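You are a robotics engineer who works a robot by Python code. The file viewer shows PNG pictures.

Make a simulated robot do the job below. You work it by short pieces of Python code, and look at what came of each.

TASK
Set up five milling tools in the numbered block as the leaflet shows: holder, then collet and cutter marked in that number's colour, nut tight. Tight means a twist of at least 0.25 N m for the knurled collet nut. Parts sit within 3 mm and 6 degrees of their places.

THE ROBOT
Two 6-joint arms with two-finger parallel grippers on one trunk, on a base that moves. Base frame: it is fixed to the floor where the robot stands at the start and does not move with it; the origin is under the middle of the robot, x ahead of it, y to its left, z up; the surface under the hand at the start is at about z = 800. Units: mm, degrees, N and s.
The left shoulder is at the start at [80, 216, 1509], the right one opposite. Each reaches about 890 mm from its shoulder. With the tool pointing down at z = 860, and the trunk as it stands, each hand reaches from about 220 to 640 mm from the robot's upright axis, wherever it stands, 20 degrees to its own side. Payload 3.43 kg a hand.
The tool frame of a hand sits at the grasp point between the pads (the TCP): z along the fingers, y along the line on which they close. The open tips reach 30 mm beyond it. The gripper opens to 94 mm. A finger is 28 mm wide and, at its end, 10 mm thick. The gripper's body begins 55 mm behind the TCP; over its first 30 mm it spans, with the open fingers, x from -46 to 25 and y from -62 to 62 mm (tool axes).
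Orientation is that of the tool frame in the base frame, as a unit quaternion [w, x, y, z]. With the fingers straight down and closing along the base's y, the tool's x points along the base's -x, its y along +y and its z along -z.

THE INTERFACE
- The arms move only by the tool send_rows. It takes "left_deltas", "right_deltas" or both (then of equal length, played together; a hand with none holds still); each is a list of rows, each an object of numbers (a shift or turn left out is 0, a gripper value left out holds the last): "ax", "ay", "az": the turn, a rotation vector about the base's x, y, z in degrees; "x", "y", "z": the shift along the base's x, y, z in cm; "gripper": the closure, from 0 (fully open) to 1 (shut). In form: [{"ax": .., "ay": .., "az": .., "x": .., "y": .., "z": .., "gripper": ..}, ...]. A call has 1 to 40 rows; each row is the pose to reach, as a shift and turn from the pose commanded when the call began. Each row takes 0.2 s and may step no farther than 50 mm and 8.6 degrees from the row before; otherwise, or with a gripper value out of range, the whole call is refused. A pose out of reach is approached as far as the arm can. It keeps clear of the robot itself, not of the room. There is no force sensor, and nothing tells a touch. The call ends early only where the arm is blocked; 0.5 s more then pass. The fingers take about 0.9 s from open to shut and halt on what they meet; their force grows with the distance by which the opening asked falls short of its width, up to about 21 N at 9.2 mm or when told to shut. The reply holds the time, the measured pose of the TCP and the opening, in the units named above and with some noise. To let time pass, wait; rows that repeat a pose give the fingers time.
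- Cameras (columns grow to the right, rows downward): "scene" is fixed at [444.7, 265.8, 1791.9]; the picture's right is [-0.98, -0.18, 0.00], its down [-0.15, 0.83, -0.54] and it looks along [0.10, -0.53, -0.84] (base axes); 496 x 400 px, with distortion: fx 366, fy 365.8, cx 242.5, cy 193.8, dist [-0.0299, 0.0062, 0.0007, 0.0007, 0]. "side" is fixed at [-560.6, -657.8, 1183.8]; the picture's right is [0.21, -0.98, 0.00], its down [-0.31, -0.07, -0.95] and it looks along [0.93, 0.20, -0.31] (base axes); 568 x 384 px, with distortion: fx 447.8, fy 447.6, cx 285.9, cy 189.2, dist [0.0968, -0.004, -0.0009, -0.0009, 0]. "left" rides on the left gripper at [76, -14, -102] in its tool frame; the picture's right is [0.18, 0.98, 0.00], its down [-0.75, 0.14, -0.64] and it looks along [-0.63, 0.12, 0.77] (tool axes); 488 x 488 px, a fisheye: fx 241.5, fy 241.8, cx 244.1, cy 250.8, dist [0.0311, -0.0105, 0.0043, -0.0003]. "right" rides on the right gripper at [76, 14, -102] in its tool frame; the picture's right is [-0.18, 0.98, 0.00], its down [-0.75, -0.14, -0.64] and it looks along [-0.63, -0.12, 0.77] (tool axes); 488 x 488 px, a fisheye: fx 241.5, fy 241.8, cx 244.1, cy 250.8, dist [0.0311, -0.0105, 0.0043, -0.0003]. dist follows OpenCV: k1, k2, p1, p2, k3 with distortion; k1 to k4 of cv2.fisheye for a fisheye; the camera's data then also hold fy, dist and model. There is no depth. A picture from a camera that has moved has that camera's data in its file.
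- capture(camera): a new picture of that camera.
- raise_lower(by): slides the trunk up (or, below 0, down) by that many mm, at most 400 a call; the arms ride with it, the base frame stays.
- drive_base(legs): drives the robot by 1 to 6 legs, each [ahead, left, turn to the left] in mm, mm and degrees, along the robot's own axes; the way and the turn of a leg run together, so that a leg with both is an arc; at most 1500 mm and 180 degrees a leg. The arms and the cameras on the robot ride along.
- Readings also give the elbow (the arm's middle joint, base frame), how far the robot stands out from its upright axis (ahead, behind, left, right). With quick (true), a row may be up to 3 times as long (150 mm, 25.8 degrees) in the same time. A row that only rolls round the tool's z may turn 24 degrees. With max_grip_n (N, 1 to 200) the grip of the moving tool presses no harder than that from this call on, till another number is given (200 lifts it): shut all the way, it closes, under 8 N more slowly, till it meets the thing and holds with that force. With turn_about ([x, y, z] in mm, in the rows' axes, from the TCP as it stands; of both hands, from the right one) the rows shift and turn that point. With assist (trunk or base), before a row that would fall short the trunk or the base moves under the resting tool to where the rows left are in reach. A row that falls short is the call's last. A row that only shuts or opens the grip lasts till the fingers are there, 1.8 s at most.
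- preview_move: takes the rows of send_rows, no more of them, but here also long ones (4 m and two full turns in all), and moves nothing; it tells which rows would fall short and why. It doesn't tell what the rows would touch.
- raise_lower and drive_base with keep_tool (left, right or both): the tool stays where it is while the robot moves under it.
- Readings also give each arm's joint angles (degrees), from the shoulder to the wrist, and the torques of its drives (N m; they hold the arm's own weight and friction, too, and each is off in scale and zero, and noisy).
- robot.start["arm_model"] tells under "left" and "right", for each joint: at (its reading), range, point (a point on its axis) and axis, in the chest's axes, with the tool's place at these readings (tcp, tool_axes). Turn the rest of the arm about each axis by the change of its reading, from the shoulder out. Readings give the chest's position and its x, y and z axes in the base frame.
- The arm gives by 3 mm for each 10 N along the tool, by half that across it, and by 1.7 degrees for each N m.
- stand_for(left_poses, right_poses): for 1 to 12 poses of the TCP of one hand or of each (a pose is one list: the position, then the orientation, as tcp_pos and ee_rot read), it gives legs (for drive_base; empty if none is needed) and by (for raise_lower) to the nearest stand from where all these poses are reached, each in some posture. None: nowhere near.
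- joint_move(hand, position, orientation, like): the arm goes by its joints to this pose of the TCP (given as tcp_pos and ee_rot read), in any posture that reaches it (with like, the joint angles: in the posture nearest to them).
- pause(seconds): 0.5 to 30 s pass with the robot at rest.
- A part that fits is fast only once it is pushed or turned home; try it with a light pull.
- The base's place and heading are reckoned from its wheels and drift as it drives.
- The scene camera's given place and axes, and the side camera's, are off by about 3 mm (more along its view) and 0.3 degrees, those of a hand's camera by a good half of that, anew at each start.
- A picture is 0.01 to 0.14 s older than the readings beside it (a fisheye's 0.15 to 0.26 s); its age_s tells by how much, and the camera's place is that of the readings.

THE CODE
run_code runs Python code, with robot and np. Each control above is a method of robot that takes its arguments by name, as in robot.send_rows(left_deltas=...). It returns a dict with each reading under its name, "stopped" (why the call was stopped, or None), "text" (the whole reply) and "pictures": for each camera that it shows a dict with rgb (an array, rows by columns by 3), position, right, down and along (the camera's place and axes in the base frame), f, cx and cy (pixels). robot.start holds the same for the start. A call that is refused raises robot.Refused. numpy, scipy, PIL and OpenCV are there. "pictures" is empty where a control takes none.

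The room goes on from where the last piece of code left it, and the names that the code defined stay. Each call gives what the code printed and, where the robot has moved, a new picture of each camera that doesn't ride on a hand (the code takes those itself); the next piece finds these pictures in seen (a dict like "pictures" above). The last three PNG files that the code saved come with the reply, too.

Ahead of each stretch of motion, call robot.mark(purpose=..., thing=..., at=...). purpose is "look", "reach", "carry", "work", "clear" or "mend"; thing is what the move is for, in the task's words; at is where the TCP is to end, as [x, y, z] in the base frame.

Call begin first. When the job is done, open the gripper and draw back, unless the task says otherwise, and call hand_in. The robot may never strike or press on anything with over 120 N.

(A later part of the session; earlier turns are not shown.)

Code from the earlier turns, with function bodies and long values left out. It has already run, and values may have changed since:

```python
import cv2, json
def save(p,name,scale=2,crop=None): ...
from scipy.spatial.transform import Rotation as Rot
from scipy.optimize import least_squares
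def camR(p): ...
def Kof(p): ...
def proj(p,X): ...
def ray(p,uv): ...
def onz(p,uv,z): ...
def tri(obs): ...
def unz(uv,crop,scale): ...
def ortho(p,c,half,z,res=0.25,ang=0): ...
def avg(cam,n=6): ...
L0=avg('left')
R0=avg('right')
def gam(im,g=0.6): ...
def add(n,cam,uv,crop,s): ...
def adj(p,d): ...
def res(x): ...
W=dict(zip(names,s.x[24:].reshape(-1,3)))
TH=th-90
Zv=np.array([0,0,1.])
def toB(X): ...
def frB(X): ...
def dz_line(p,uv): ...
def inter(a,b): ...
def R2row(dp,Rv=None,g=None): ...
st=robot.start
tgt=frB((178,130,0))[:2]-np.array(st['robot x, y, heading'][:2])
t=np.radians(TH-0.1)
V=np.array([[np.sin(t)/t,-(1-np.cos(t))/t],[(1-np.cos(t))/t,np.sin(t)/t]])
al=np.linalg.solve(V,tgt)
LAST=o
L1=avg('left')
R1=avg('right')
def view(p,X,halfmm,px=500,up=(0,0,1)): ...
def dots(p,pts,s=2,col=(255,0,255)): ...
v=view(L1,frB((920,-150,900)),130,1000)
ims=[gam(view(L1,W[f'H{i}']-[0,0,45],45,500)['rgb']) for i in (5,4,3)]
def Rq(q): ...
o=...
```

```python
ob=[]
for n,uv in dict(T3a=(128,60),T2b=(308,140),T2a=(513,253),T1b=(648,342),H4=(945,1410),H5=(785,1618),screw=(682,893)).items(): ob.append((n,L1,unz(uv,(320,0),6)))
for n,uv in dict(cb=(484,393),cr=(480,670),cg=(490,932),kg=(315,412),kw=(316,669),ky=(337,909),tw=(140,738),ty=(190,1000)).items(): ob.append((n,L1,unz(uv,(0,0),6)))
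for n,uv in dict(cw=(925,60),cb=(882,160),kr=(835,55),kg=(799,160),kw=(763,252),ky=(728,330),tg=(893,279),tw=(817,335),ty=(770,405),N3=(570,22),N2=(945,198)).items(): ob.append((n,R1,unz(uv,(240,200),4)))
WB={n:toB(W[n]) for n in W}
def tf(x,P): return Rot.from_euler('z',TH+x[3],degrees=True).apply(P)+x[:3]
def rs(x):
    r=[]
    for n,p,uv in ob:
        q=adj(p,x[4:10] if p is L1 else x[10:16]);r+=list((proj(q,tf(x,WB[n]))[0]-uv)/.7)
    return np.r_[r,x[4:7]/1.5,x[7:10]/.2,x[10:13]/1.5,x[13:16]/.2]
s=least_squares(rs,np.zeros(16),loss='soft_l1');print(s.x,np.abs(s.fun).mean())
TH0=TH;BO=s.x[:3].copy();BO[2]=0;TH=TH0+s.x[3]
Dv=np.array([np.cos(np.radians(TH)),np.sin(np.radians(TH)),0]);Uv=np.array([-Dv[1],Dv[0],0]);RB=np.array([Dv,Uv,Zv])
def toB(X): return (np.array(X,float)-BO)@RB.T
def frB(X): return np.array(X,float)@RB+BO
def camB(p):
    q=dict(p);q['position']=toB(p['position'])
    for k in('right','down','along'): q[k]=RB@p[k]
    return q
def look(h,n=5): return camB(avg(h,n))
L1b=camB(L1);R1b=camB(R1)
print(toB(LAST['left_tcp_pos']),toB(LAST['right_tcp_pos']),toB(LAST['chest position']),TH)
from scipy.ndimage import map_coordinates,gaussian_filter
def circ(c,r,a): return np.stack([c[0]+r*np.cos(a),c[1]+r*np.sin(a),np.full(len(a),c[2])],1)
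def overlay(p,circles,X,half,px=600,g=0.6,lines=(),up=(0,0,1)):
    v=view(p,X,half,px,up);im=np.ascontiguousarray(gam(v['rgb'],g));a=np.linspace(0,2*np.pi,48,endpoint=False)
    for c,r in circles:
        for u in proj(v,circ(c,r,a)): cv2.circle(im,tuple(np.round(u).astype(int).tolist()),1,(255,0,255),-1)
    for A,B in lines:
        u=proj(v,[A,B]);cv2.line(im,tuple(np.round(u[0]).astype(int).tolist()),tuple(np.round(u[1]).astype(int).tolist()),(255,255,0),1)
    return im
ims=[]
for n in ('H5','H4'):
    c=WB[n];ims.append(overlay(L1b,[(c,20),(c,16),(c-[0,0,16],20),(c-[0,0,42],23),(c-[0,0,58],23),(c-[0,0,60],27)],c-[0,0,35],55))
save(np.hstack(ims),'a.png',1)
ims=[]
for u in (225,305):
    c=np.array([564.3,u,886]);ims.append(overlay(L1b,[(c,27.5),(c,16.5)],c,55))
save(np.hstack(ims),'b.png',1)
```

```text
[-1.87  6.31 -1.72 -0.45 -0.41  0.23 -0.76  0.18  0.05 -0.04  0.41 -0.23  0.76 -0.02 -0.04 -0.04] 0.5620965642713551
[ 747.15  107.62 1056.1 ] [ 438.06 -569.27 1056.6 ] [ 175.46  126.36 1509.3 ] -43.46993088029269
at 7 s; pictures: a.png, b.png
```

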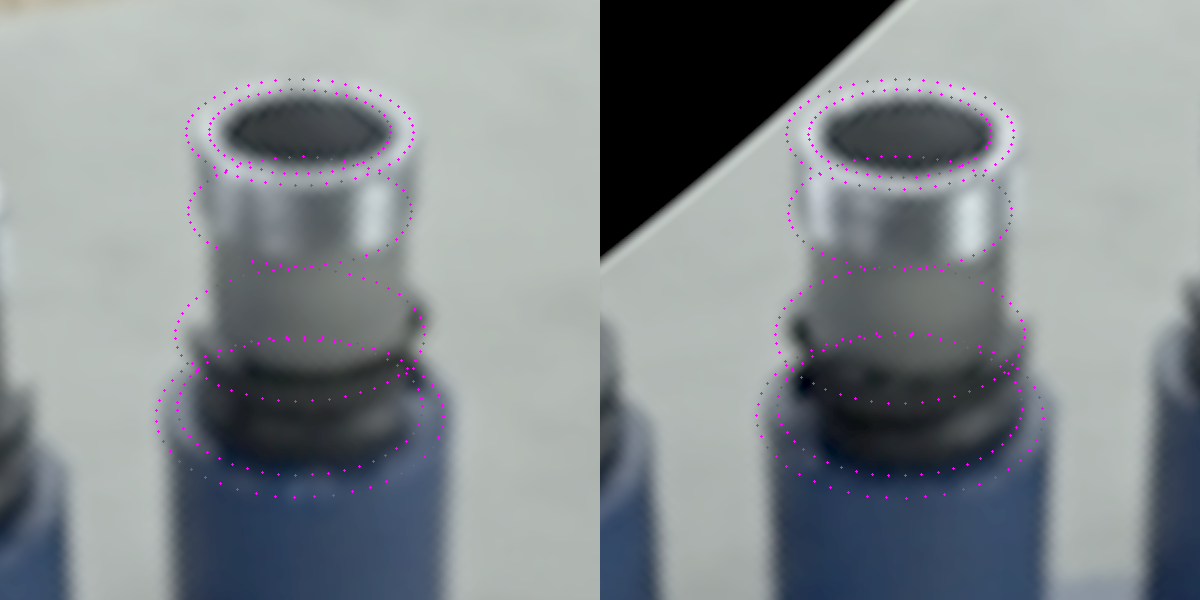

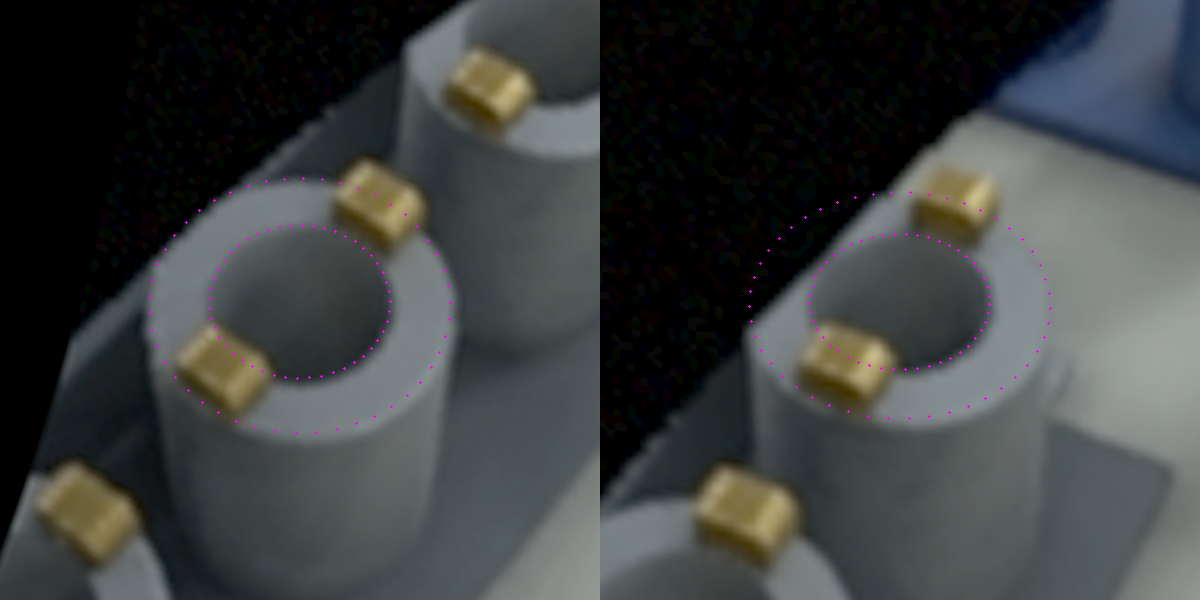

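```python
RD=np.diag([-1.,1,-1])
def Rof(psi,tilt=0): return Rot.from_euler('z',psi,degrees=True).as_matrix()@Rot.from_euler('y',-tilt,degrees=True).as_matrix()@RD
def meas(o,h): return toB(o[h+'_tcp_pos']),RB@Rq(o[h+'_ee_rot']).as_matrix()
def ang(R):
    psi=np.degrees(np.arctan2(-R[0,1],R[1,1]));M=Rot.from_euler('z',-psi,degrees=True).as_matrix()@R
    return psi,np.degrees(np.arctan2(M[0,2],-M[2,2])),np.degrees(np.arcsin(M[1,2]))
CMD={};LOG=[]
for h,p in (('left',L1b),('right',R1b)):
    P_,R_=meas(LAST,h);a=ang(R_);CMD[h]=dict(p=P_.copy(),psi=a[0],tilt=0.,w=94.);print(h,P_,a)
CMD['left']['p'][2]=1056.8
def plan(h,wps,acc=450):
    c=CMD[h];K=200/38.
    cur=np.r_[c['p'],c['psi'],c['tilt'],c['w']];pts=[cur.copy()];vs=[];rad=[0]
    for w in wps:
        cur=cur.copy()
        if 'p' in w: cur[:3]=w['p']
        if 'dp' in w: cur[:3]+=w['dp']
        if 'z' in w: cur[2]=w['z']
        for i,k in ((3,'psi'),(4,'tilt'),(5,'w')):
            if k in w: cur[i]=w[k]
        pts.append(cur);vs.append(w.get('v',200));rad.append(w.get('r',25))
    def ln(d): return max(np.linalg.norm(d[:3]),K*np.hypot(d[3],d[4]),abs(d[5])*1.0,1e-6)
    D=[pts[0]];Vl=[vs[0]];n=len(pts)
    for i in range(1,n):
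        a,b=pts[i-1],pts[i];L=ln(b-a)
        r=0 if i==n-1 else min(rad[i],L*(0.9 if i==1 else .5),ln(pts[i+1]-b)*(0.9 if i==n-2 else .5))
        e=b+(a-b)*r/L;s0=D[-1];m=max(2,int(ln(e-s0)/.5))
        for t in np.linspace(0,1,m+1)[1:]: D.append(s0+(e-s0)*t);Vl.append(vs[i-1])
        if r>0:
            f=b+(pts[i+1]-b)*r/ln(pts[i+1]-b);vc=max(25,np.sqrt(acc*r)*1.0)
            for t in np.linspace(0,1,41)[1:]: D.append((1-t)**2*e+2*t*(1-t)*b+t*t*f);Vl.append(min(vc,vs[i-1]*(1-t)+vs[i]*t))
        elif i<n-1: Vl[-1]=5
    D=np.array(D);ds=np.array([ln(d) for d in np.diff(D,axis=0)]);v=np.array(Vl,float);v[0]=v[-1]=3
    for i in range(1,len(v)): v[i]=min(v[i],np.sqrt(v[i-1]**2+2*acc*ds[i-1]))
    for i in range(len(v)-2,-1,-1): v[i]=min(v[i],np.sqrt(v[i+1]**2+2*acc*ds[i]))
    T=np.r_[0,np.cumsum(ds/(0.5*(v[1:]+v[:-1])))];N=max(1,int(np.ceil(T[-1]/.2-.2)))
    ts=np.linspace(0,T[-1],N+1)[1:]
    return np.stack([np.interp(ts,T,D[:,k]) for k in range(6)],1)
def rowsof(h,S):
    c=CMD[h];R0_=Rof(c['psi'],c['tilt']);rows=[]
    for s in S:
        rv=Rot.from_matrix(Rof(s[3],s[4])@R0_.T).as_rotvec(degrees=True)@RB
        rows.append(R2row((s[:3]-c['p'])@RB,rv,float(np.clip(1-s[5]/94,0,1))))
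    return rows
def report(o,h,quiet=False):
    P_,R_=meas(o,h);c=CMD[h];a=ang(R_)
    LOG.append((h,dict(c),P_,R_,o))
    if not quiet: print(f"{h} t={o['clock']} cmd",c['p'],round(c['psi'],1),round(c['tilt'],1),'| err',P_-c['p'],np.round([(a[0]-c['psi']+180)%360-180,a[1]-c['tilt'],a[2]],2),'w',o[h+'_gripper_width'],'tq',o[h+'_joint torques'],'S',o['chest position'][2],'STOP '+str(o['stopped']) if o['stopped'] else '')
def send(plans,quiet=False,**kw):
    global LAST
    N=max(len(S) for S in plans.values())
    plans={h:np.vstack([S]+[S[-1:]]*(N-len(S))) for h,S in plans.items()}
    for i in range(0,N,40):
        o=robot.send_rows(**{h+'_deltas':rowsof(h,S[i:i+40]) for h,S in plans.items()},**kw);LAST=o
        for h,S in plans.items():
            s=S[i:i+40][-1];CMD[h]=dict(p=s[:3].copy(),psi=s[3],tilt=s[4],w=s[5]);report(o,h,quiet and not o['stopped'])
        if o['stopped'] or 'short' in o['text']:
            print(o['text']);raise RuntimeError('stopped')
    return o
def prev(h,S):
    t=robot.preview_move(**{h+'_deltas':rowsof(h,S[:40] if len(S)<=40 else S[np.linspace(0,len(S)-1,40).astype(int)])})['text'];return t
def go(h,wps,check=True,quiet=False,**kw):
    S=plan(h,wps)
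    if check:
        t=prev(h,S)
        if 'every row is in reach' not in t: print(t);raise RuntimeError('reach')
    return send({h:S},quiet,**kw)
def grip(h,w,quiet=False,**kw):
    c=CMD[h];return send({h:np.array([np.r_[c['p'],c['psi'],c['tilt'],w]])},quiet,**kw)
def mark(purpose,thing,p): robot.mark(purpose=purpose,thing=thing,at=[round(float(x),1) for x in frB(p)])
H={i:np.array([511.9+75.5*(i-1),473.7,946.]) for i in range(1,6)}
T={i:np.array([564.3,305-80.05*(i-1),885.]) for i in range(1,6)}
S=plan('left',[dict(p=[H[5][0],H[5][1],992],psi=-50,w=66),dict(z=951)])
print(prev('left',S))
mark('reach','holder for T5',[*H[5][:2],992])
go('left',[dict(p=[H[5][0]-6,H[5][1]-45,1015],psi=-45,w=66,r=60),dict(p=[*H[5][:2],992],psi=-50)])
A=look('left');c=H[5]
save(gam(A['rgb']),'a.png',2)
save(overlay(A,[(c,20),(c,16),(c-[0,0,38],23),(c-[0,0,58],23),(c-[0,0,61],27)],c-[0,0,30],45,900),'b.png',1)
```

```text
left [ 747.15  107.62 1056.1 ] (np.float64(1.7406085046682165), np.float64(0.0), np.float64(0.0))
right [ 438.06 -569.27 1056.6 ] (np.float64(1.6334826832260614), np.float64(-0.0409172708055157), np.float64(0.10704931867507265))
every row is in reach
left t=9.7 cmd [813.9 473.7 992. ] -50.0 0.0 | err [-0.13  1.59  0.5 ] [0.15 0.24 0.09] w 66.1 tq [-1.39, 18.83, 0.3, 8.63, 0.23, 0.04, 0.0] S 1509.3
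at 10 s; pictures: scene, side, a.png, b.png
```

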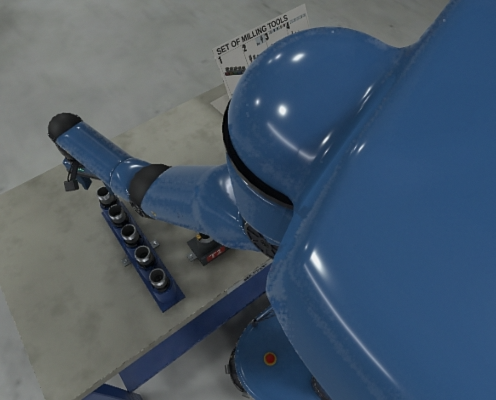

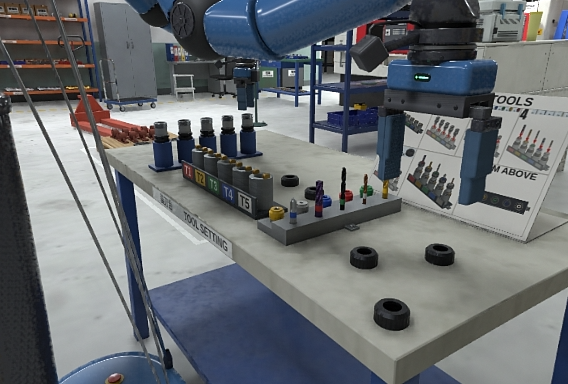

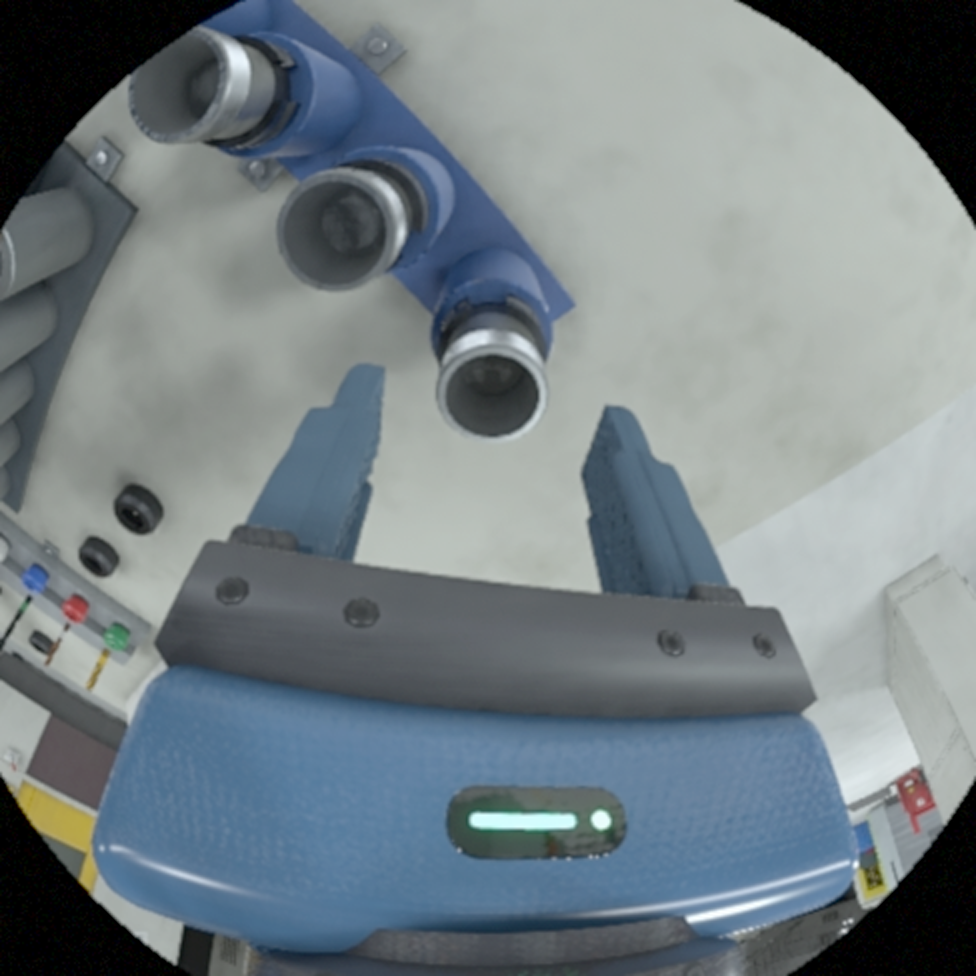

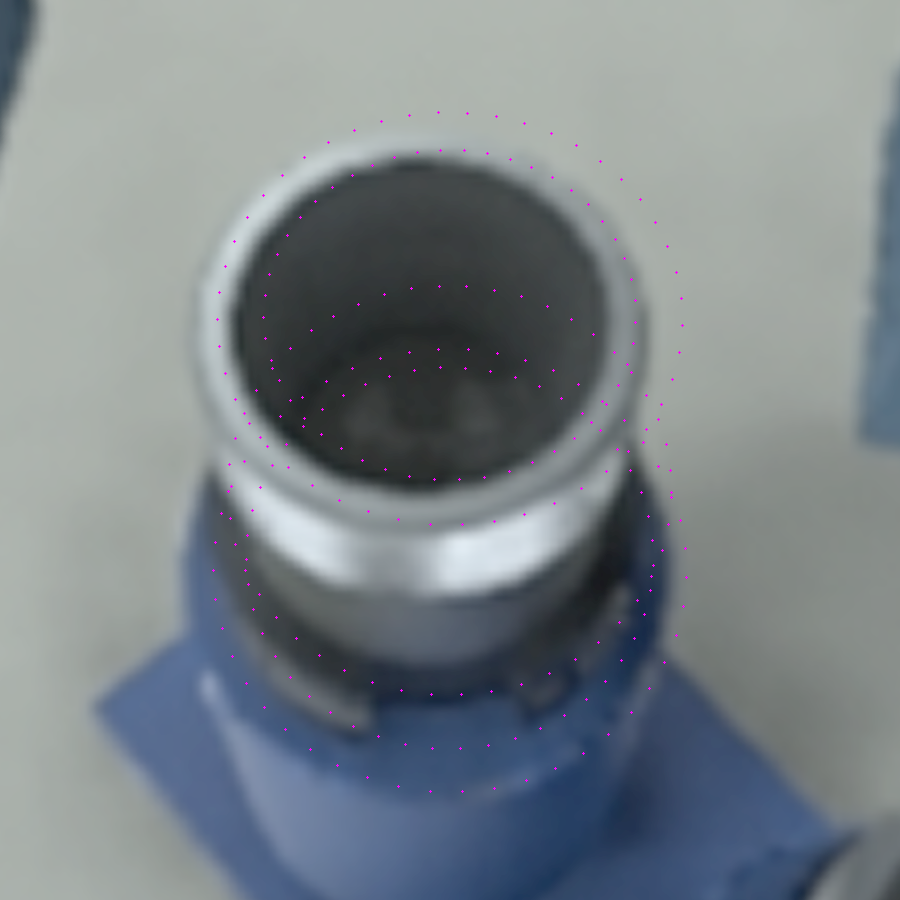

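```python
def lum(p,ch=None):
    im=p['rgb'].astype(float)
    return im@np.array(ch if ch is not None else [.33,.34,.33])
def edges(p,c,r,pol=0,w=2.5,arc=(0,360),n=72,ch=None,im=None,thr=3):
    im=lum(p,ch) if im is None else im
    a=np.radians(np.linspace(arc[0],arc[1],n,endpoint=False));s=np.arange(-w,w+1e-6,.1);out=[];A_=[]
    for ai in a:
        X=np.stack([c[0]+(r+s)*np.cos(ai),c[1]+(r+s)*np.sin(ai),np.full(len(s),c[2])],1);uv=proj(p,X)
        if uv.min()<2 or uv.max()>485: continue
        v=map_coordinates(im,[uv[:,1],uv[:,0]],order=3,prefilter=False);L=np.linalg.norm(uv[-1]-uv[0])/(len(s)-1)
        g=np.gradient(v)/L;g=np.abs(g) if pol==0 else g*pol
        k=np.argmax(g)
        if k<2 or k>len(s)-3 or g[k]<thr: continue
        out.append(uv[k]);A_.append(ai)
    return np.array(out)
def fitc(p,c,r,pol=0,w=2.5,arc=(0,360),free='xyr',it=3,ch=None,thr=3,n=72):
    c=np.array(c,float);im=lum(p,ch)
    for k in range(it):
        uv=edges(p,c,r,pol,w if k==0 else max(1.0,w/(1.5**k)),arc,n,im=im,thr=thr)
        rr=ray(p,uv)
        def unp(x):
            v=dict(x=c[0],y=c[1],z=c[2],r=r);v.update(zip(free,x));return v
        def f(x):
            v=unp(x);Q=p['position']+rr*((v['z']-p['position'][2])/rr[:,2])[:,None]
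            return np.hypot(Q[:,0]-v['x'],Q[:,1]-v['y'])-v['r']
        v0=dict(x=c[0],y=c[1],z=c[2],r=r)
        s=least_squares(f,[v0[q] for q in free],loss='cauchy',f_scale=.2);v=unp(s.x);c=np.array([v['x'],v['y'],v['z']]);r=v['r']
    return c,round(r,2),len(uv),round(float(np.median(np.abs(s.fun))),3)
for z in (944,946,948):
  for i in (5,4,3):
    print(i,fitc(A,[H[i][0]-0.5,H[i][1]+2,z],16,1,3))
def camtool(p,h='left'):
    c=CMD[h];R_=Rof(c['psi'],c['tilt']);return (p['position']-c['p'])@R_, Rot.from_matrix((camR(p)@R_)@NOM[h].T).as_rotvec(degrees=True)
NOM={h:camR(p)@Rq(robot.start[h+'_ee_rot']).as_matrix() for h,p in (('left',L0),('right',R0))}
print(camtool(A),(A['position']-LOG[-1][2])@LOG[-1][3])
def polar(p,c,r0,r1,z,a0,a1,res=8):
    a=np.radians(np.arange(a0,a1,1/res));r=np.arange(r0,r1,.04);Aa,Rr=np.meshgrid(a,r)
    X=np.stack([c[0]+Rr*np.cos(Aa),c[1]+Rr*np.sin(Aa),np.full(Aa.shape,z)],-1).reshape(-1,3)
    q=proj(p,X).reshape(Aa.shape+(2,)).astype(np.float32)
    return cv2.remap(p['rgb'],q[...,0],q[...,1],cv2.INTER_CUBIC)
def cyl(p,c,r,z0,z1,a0,a1,res=6,g=.5):
    a=np.radians(np.arange(a0,a1,1/res));z=np.arange(z1,z0,-.1);Aa,Z=np.meshgrid(a,z)
    X=np.stack([c[0]+r*np.cos(Aa),c[1]+r*np.sin(Aa),Z],-1).reshape(-1,3)
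    q=proj(p,X).reshape(Aa.shape+(2,)).astype(np.float32)
    im=np.ascontiguousarray(gam(cv2.remap(p['rgb'],q[...,0],q[...,1],cv2.INTER_CUBIC),g))
    for t in range(int(np.ceil(a0/10))*10,int(a1),10):
        x=int((t-a0)*res);cv2.line(im,(x,0),(x,12),(255,255,0),1);cv2.putText(im,str(t),(x-12,26),0,.4,(255,255,0),1)
    for t in range(int(np.ceil(z0/10))*10,int(z1),10):
        y=int((z1-t)*10);cv2.line(im,(0,y),(10,y),(255,255,0),1);cv2.putText(im,str(t),(12,y+4),0,.4,(255,255,0),1)
    return im
c5=fitc(A,[H[5][0]-0.5,H[5][1]+2,946],16,1,3)[0];c3=fitc(A,[H[3][0]-0.5,H[3][1]+2,946],16,1,3)[0]
save(np.vstack([cyl(A,c5,23,870,925,50,210),cyl(A,c3,23,870,925,-30,130)]),'a.png',1)
```

```text
5 (array([815.66, 475.68, 944.  ]), np.float64(16.63), 72, 0.054)
4 (array([738.65, 475.39, 944.  ]), np.float64(16.76), 71, 0.055)
3 (array([661.62, 475.19, 944.  ]), np.float64(16.75), 47, 0.08)
5 (array([814.84, 476.33, 946.  ]), np.float64(16.42), 72, 0.051)
4 (array([737.92, 474.95, 946.  ]), np.float64(17.83), 58, 0.273)
3 (array([661.92, 475.21, 946.  ]), np.float64(17.51), 42, 0.182)
5 (array([814.02, 476.99, 948.  ]), np.float64(16.2), 72, 0.053)
4 (array([738.17, 475.57, 948.  ]), np.float64(17.61), 60, 0.277)
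3 (array([663.05, 476.  , 948.  ]), np.float64(17.33), 40, 0.182)
(array([  78.59,  -13.28, -104.1 ]), array([ 0.17, -0.09,  0.22])) [  76.88  -13.85 -103.95]
at 10 s; pictures: a.png
```

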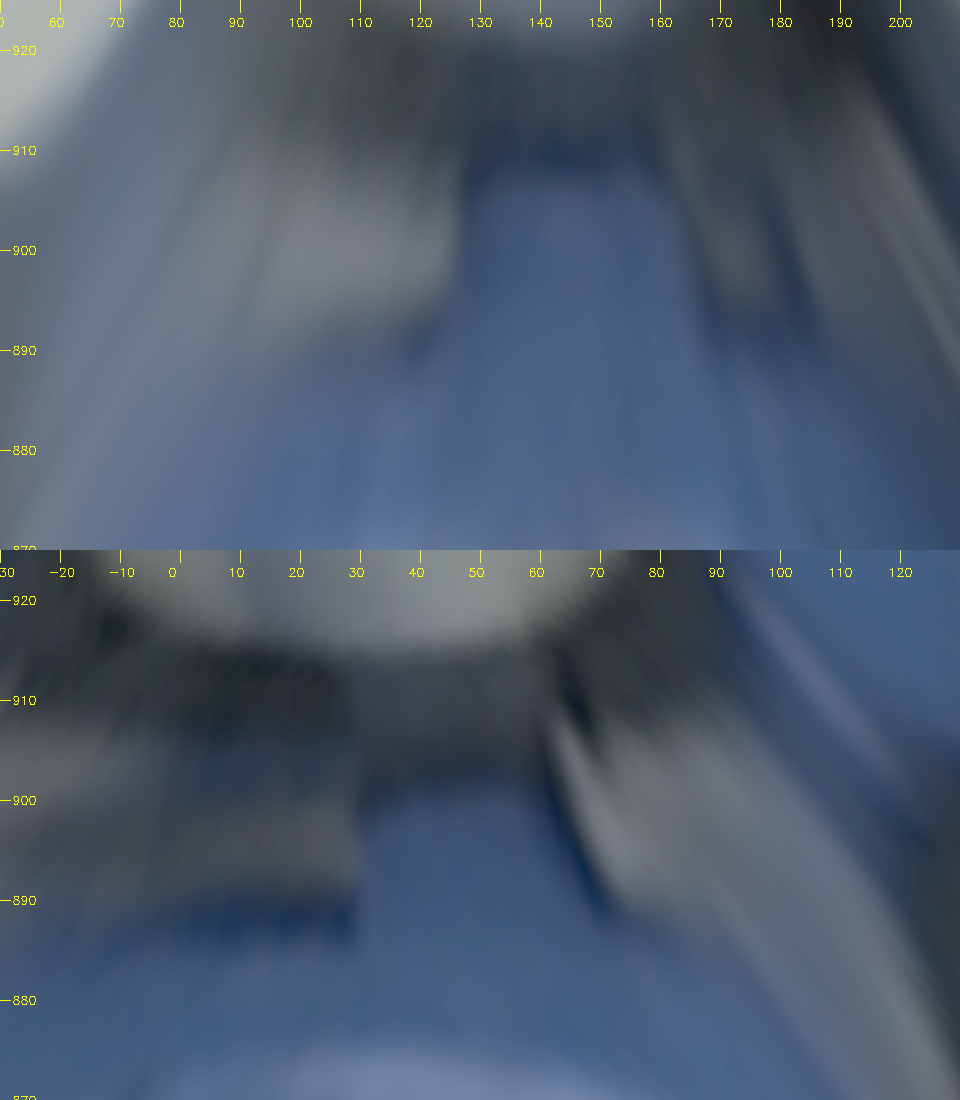

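```python
g=np.array([815.0,474.5,951.])
mark('reach','holder for T5',g)
go('left',[dict(p=[g[0],g[1],975],psi=-38,r=15),dict(p=g,psi=-34.5,v=100)])
grip('left',0)
B=look('left');print(camtool(B))
c=fitc(B,[814.5,476.6,947],16.35,1,3,arc=(30,260));print(c)
save(gam(B['rgb']),'a.png',2)
save(cyl(B,c[0],23,870,925,65,225),'b.png',1)
```

```text
left t=11.1 cmd [815.  474.5 951. ] -34.5 0.0 | err [1.2  1.86 0.6 ] [-0.1  -0.03 -0.32] w 66.1 tq [-1.29, 20.01, 0.83, 7.39, 0.24, 0.11, -0.02] S 1509.3 
left t=12.3 cmd [815.  474.5 951. ] -34.5 0.0 | err [1.55 1.78 0.7 ] [-0.17  0.02  0.16] w 38.3 tq [-1.21, 19.04, 0.43, 7.61, 0.38, 0.15, -0.05] S 1509.3 
(array([  76.13,  -12.15, -103.8 ]), array([-0.08, -0.02, -0.09]))
(array([814.79, 476.94, 947.  ]), np.float64(16.06), 56, 0.033)
at 12 s; pictures: scene, side, a.png, b.png
```

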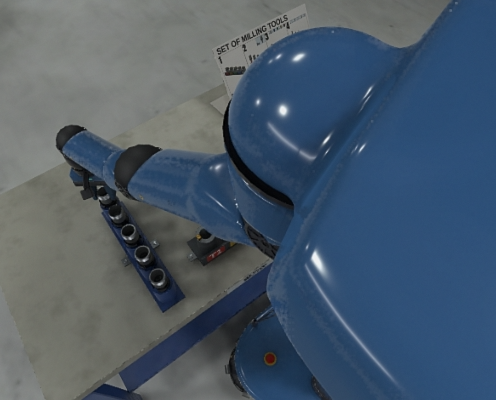

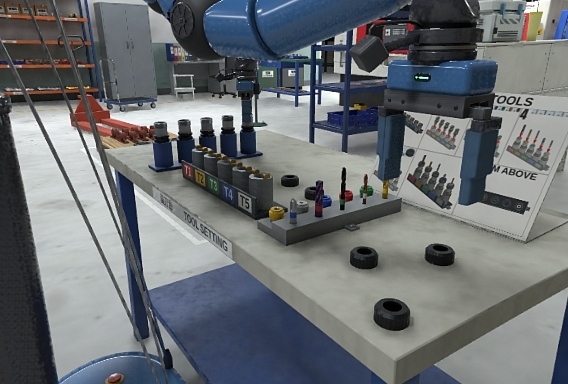

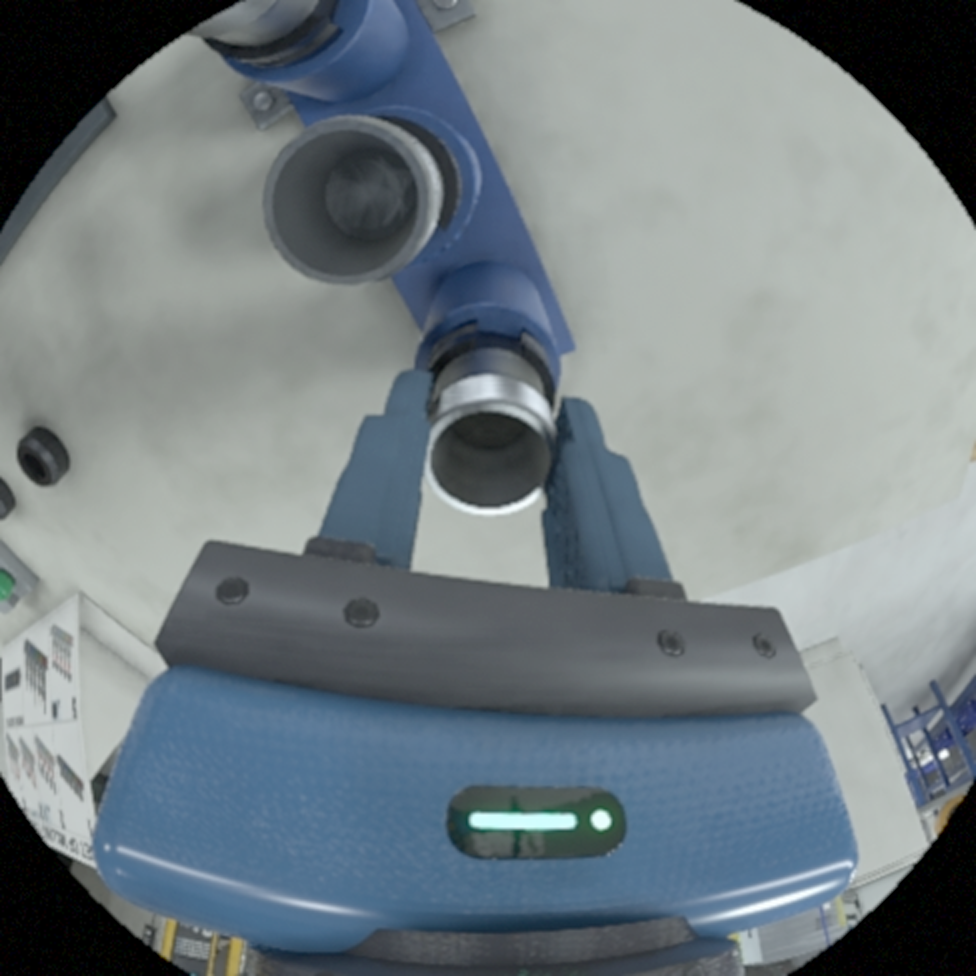

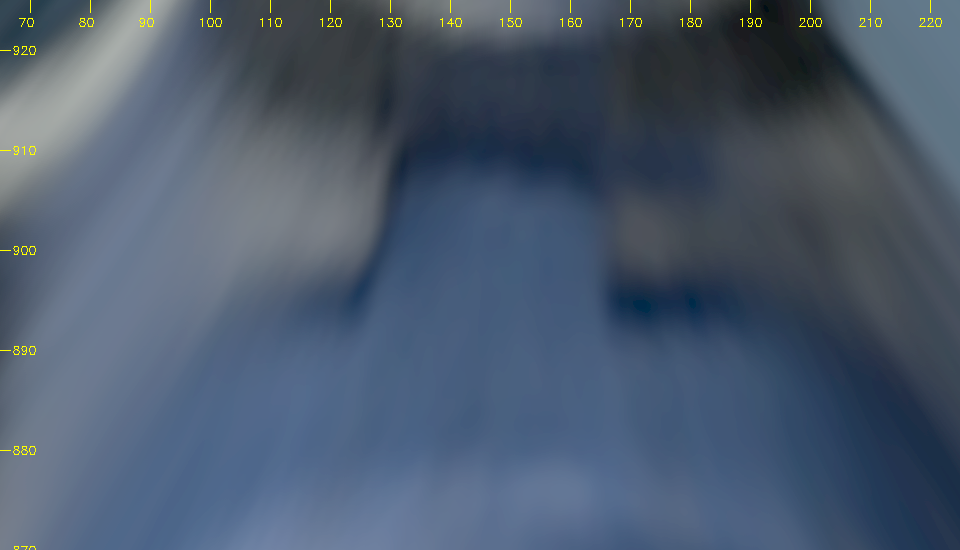

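```python
g=CMD['left']['p'].copy()
e=np.array([T[5][0]+0.3,T[5][1]-1.2,1040])
mark('carry','holder to T5',e)
go('left',[dict(z=1046,r=14,v=150),dict(p=[g[0]-50,g[1]-110,1046],psi=-44,r=80),dict(p=e,psi=-90.5)])
A=look('left');print(camtool(A))
save(gam(A['rgb']),'a.png',2)
save(overlay(A,[(T[5],28),(T[5],16.5),(T[4],28),(T[4],16.5)],T[5]+[0,25,0],70,900),'b.png',1)
S_=avg('side');save(gam(S_['rgb']),'c.png',6,(200,80,320,230))
```

```text
left t=17.0 cmd [ 564.6  -16.4 1040. ] -90.5 0.0 | err [0.36 0.5  0.6 ] [ 0.02 -0.12  0.3 ] w 38.3 tq [-0.41, 17.05, 0.66, 10.99, 0.32, 0.02, -0.02] S 1509.3 
(array([  75.54,  -15.34, -102.8 ]), array([ 0.  , -0.14, -0.15]))
at 17 s; pictures: scene, side, a.png, b.png, c.png
```

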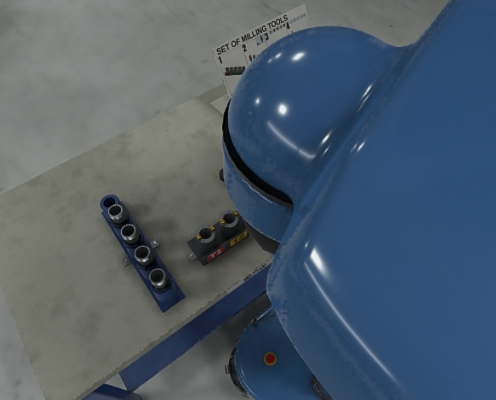

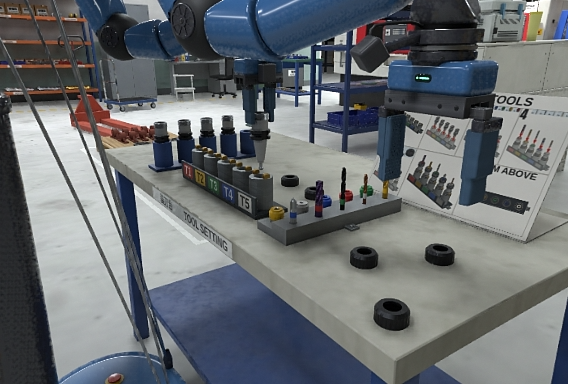

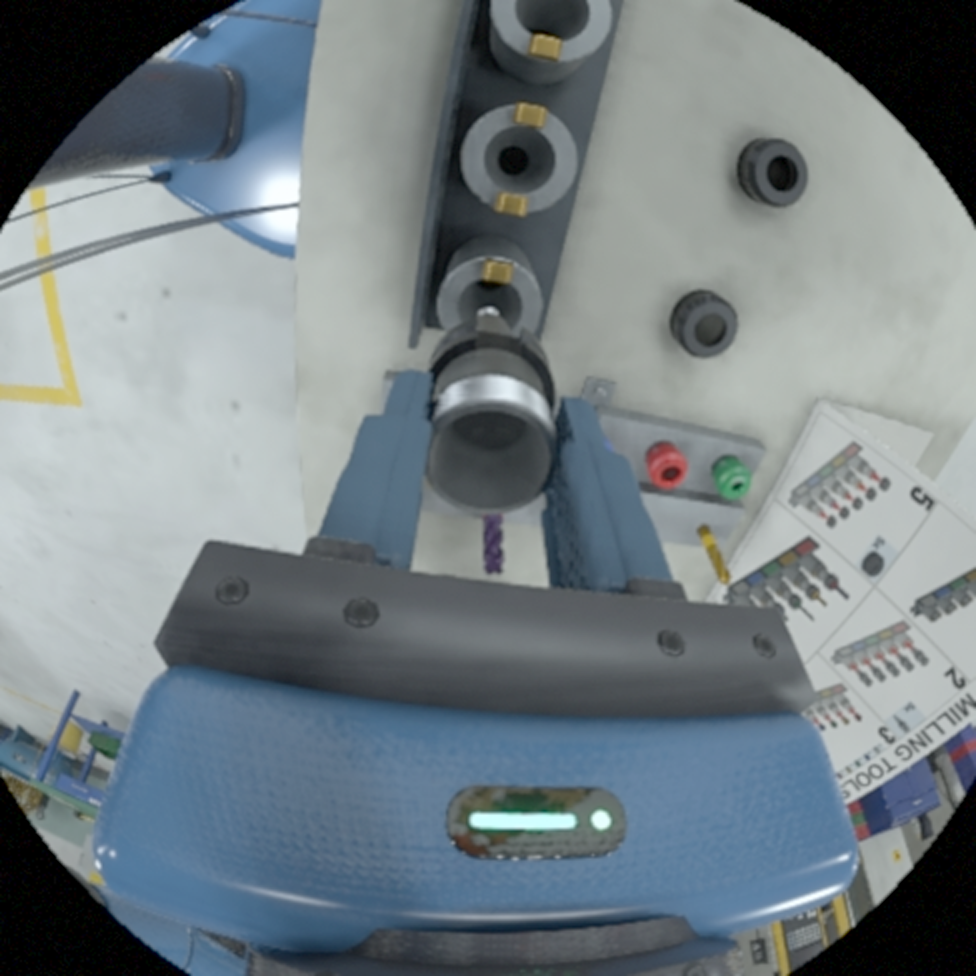

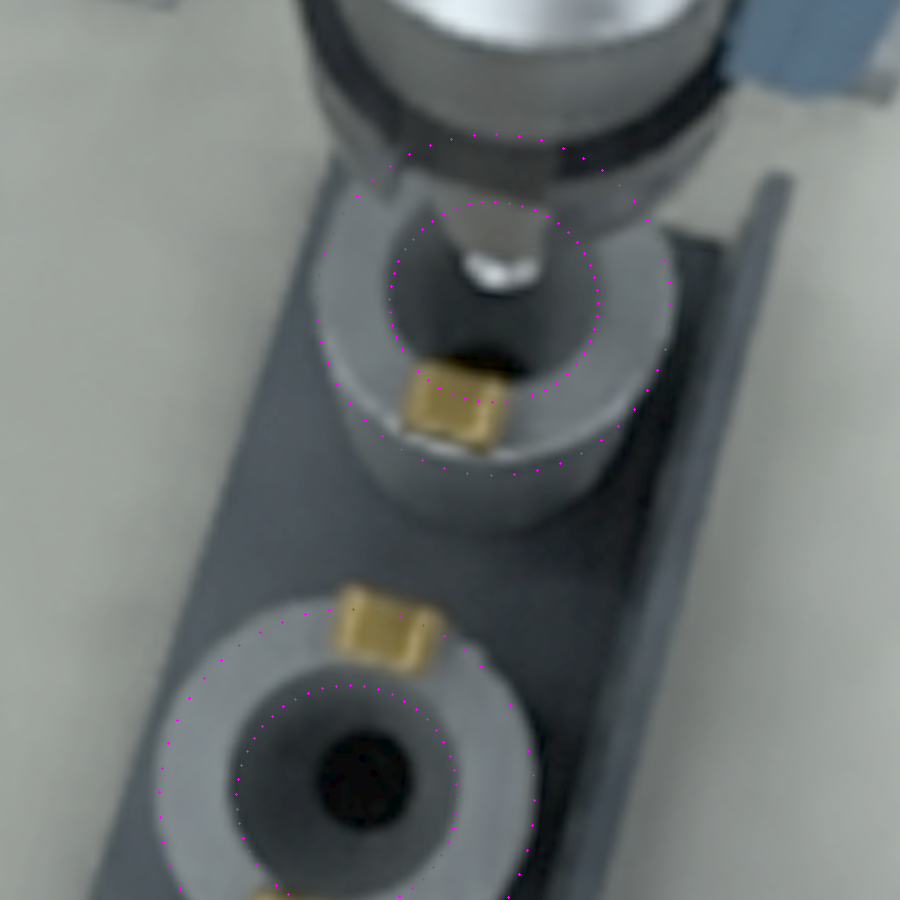

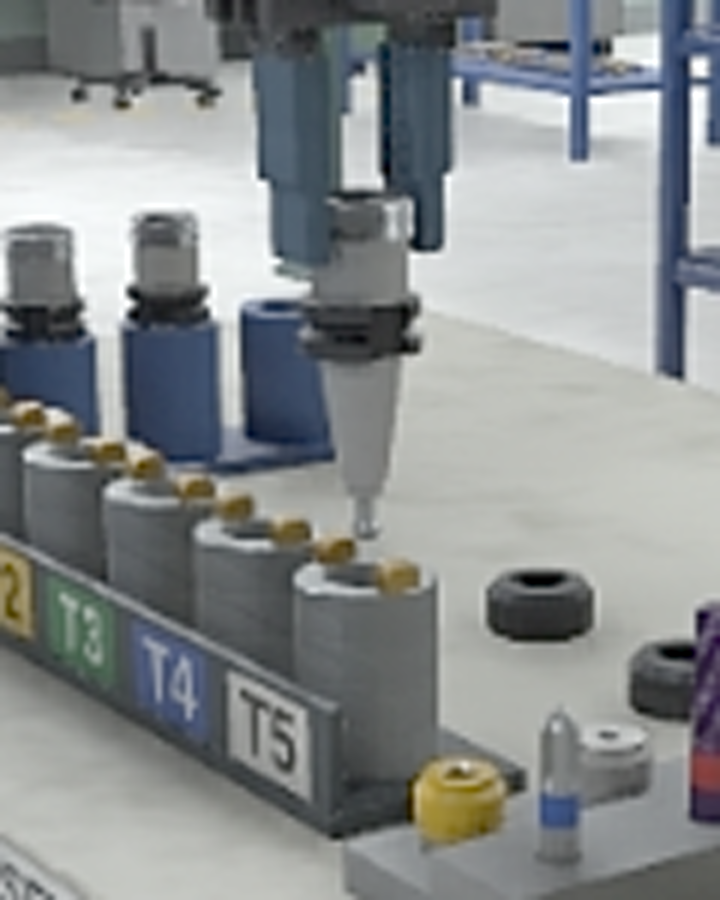

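```python
def rel(p,X):  # point in camera axes
    return camR(p)@(np.array(X)-p['position'])
def unrel(p,v): return p['position']+camR(p).T@v
hold=rel(B,c[0]);X=unrel(A,hold);print('pred',X)
print(fitc(A,X,16.06,1,2,arc=(-20,200)))
print(fitc(A,X,20,-1,2,arc=(190,350)))
for z in (884,886,888):
    print(fitc(A,[564.3,63,z],16.8,1,3),fitc(A,[564.3,63,z],28,-1,3),fitc(A,[564.3,-17,z],28,-1,3,arc=(-10,190)),fitc(A,[564.3,-17,z],16.8,1,3,arc=(-10,190)))
def keys(p,z=893,us=None):
    out=[]
    for u in us:
        im=ortho(p,(564.3,u),14,z,res=.2).astype(float);m=np.clip(im[...,0]-im[...,2]-15,0,25)
        if m.sum()<1: continue
        yy,xx=np.mgrid[:m.shape[0],:m.shape[1]]
        out.append([564.3-14+.2*(m*xx).sum()/m.sum(),u+14-.2*(m*yy).sum()/m.sum()])
    return np.array(out)
print(keys(A,892,[7,42,87,122]))
save(cyl(A,X,22.5,X[2]-75,X[2]-20,10,170),'b.png',1)
```

```text
pred [ 563.61  -15.53 1035.11]
(array([ 564.09,  -17.43, 1035.11]), np.float64(17.98), 53, 0.127)
(array([ 563.96,  -11.88, 1035.11]), np.float64(22.42), 13, 0.12)
(array([565.53,  62.84, 884.  ]), np.float64(17.5), 69, 0.051) (array([565.31,  63.07, 884.  ]), np.float64(28.4), 72, 0.151) (array([564.98, -17.83, 884.  ]), np.float64(28.66), 72, 0.152) (array([565.2 , -18.57, 884.  ]), np.float64(17.6), 61, 0.141)
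(array([565.4 ,  62.81, 886.  ]), np.float64(17.36), 68, 0.052) (array([565.2 ,  63.02, 886.  ]), np.float64(28.19), 72, 0.14) (array([564.87, -17.27, 886.  ]), np.float64(28.46), 72, 0.148) (array([565.09, -17.98, 886.  ]), np.float64(17.46), 62, 0.14)
(array([565.28,  62.78, 888.  ]), np.float64(17.23), 68, 0.05) (array([565.07,  63.01, 888.  ]), np.float64(27.96), 72, 0.15) (array([564.74, -16.64, 888.  ]), np.float64(28.22), 72, 0.154) (array([564.97, -17.37, 888.  ]), np.float64(17.34), 62, 0.14)
[[565.06   4.25]
 [565.55  40.18]
 [565.66  86.04]
 [565.85 121.8 ]]
at 17 s; pictures: b.png
```

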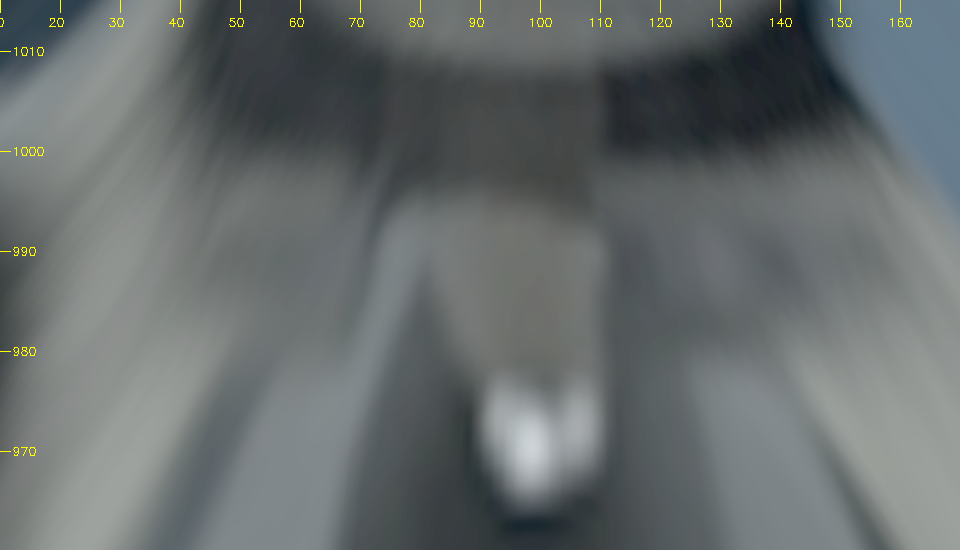

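```python
e=CMD['left']['p']+[1.3,-1.6,0];e[2]=952
mark('carry','holder to T5',e)
go('left',[dict(p=[e[0],e[1],1015],psi=-91.2,v=120,r=10),dict(z=968,v=120,r=5),dict(z=952,v=30)])
B=look('left');print(camtool(B),B['position'],unrel(B,hold))
save(gam(B['rgb'],.5),'a.png',5,(160,80,330,280))
print(fitc(B,[565,63,886.5],17.3,1,3))
S_=avg('side');save(gam(S_['rgb']),'c.png',8,(210,120,310,230))
```

```text
left t=19.0 cmd [565.9 -18.  952. ] -91.2 0.0 | err [ 0.4  -0.62  9.  ] [ 0.1  -0.17  0.19] w 37.9 tq [-2.98, 9.55, 0.42, 4.98, 0.85, 1.19, -0.06] S 1508.3 
(array([  76.4 ,  -13.15, -111.1 ]), array([-0.07, -0.14, -0.05])) [ 554.36   58.66 1063.1 ] [567.1  -16.17 955.31]
(array([566.46,  64.39, 886.5 ]), np.float64(17.34), 68, 0.062)
at 19 s; pictures: scene, side, a.png, c.png
```

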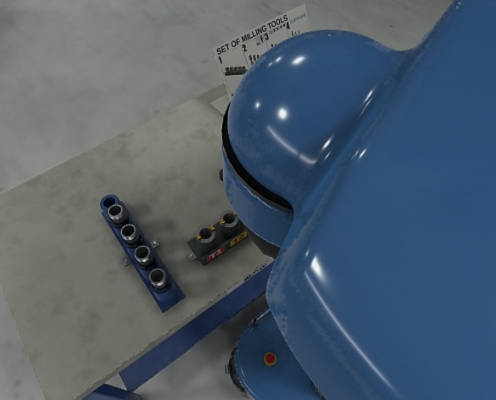

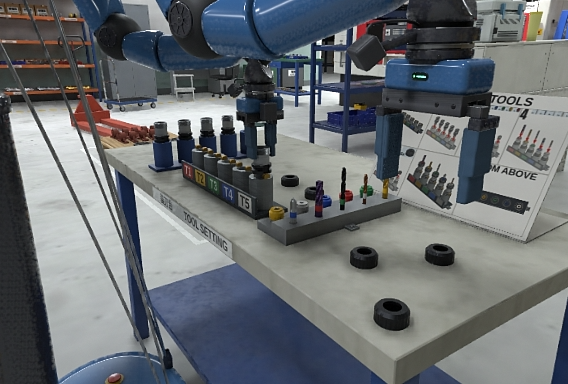

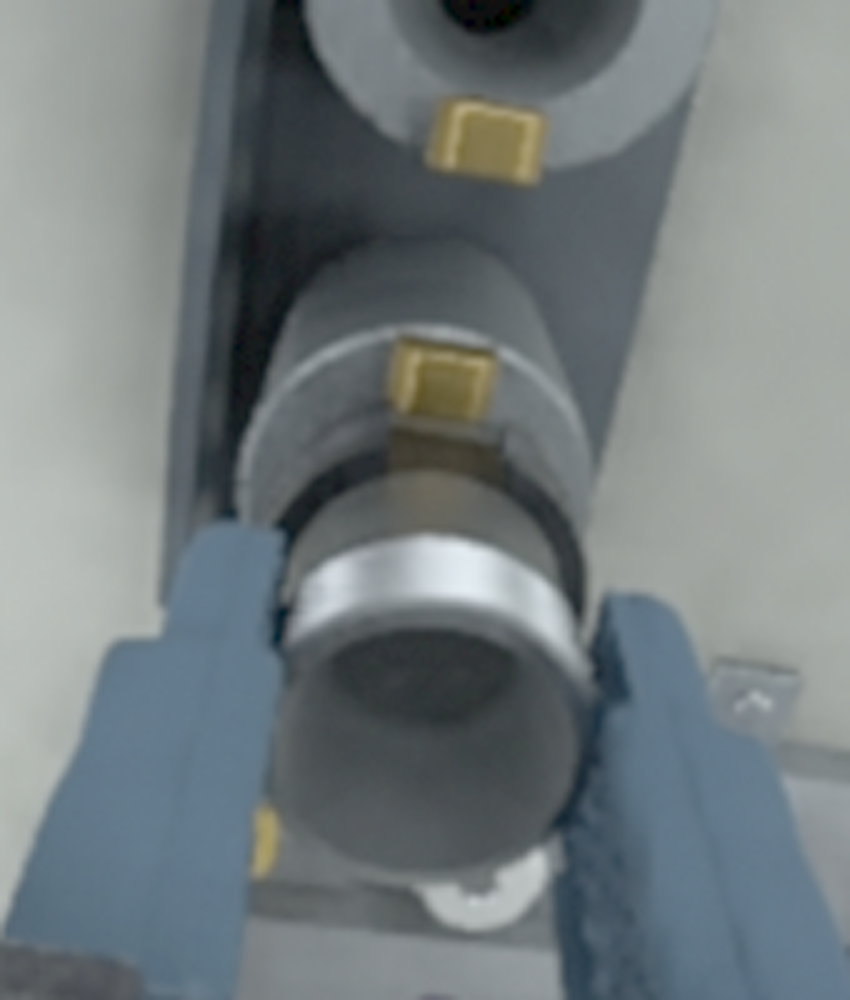

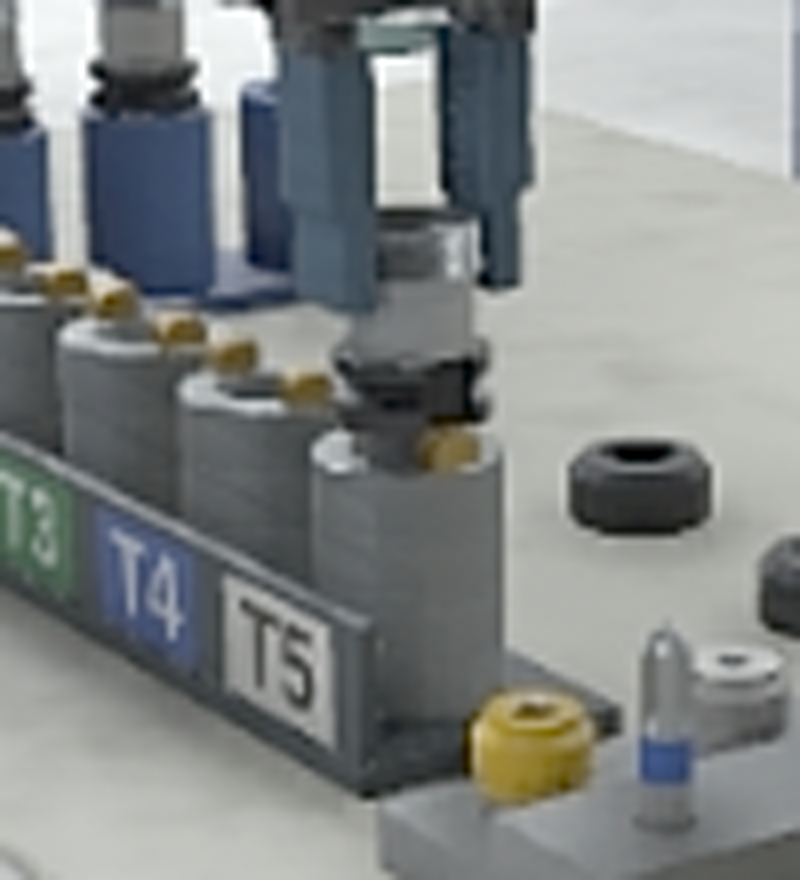

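```python
B=look('left',10);X=unrel(B,hold)
def stretch(im,lo=2,hi=98):
    a,b=np.percentile(im,lo),np.percentile(im,hi);return np.clip((im.astype(float)-a)/(b-a)*255,0,255).astype(np.uint8)
v=view(B,X-[0,-10,60],32,700);v2=view(A,unrel(A,hold)-[0,-10,60],32,700)
save(np.hstack([stretch(gam(v['rgb'])),stretch(gam(v2['rgb']))]),'a.png',1)
print(fitc(B,[566,-16,886.5],28.2,-1,2,arc=(10,170)),keys(B,892,[7,42]))
save(stretch(cyl(B,X,22.5,X[2]-75,X[2]-20,10,170)),'b.png',1)
save(np.hstack([gam(A['rgb'][150:270,190:300]),gam(B['rgb'][150:270,190:300])]),'c.png',6)
```

```text
(array([566.16, -15.27, 886.5 ]), np.float64(28.21), 66, 0.105) [[566.43   6.5 ]
 [566.71  41.86]]
at 19 s; pictures: a.png, b.png, c.png
```

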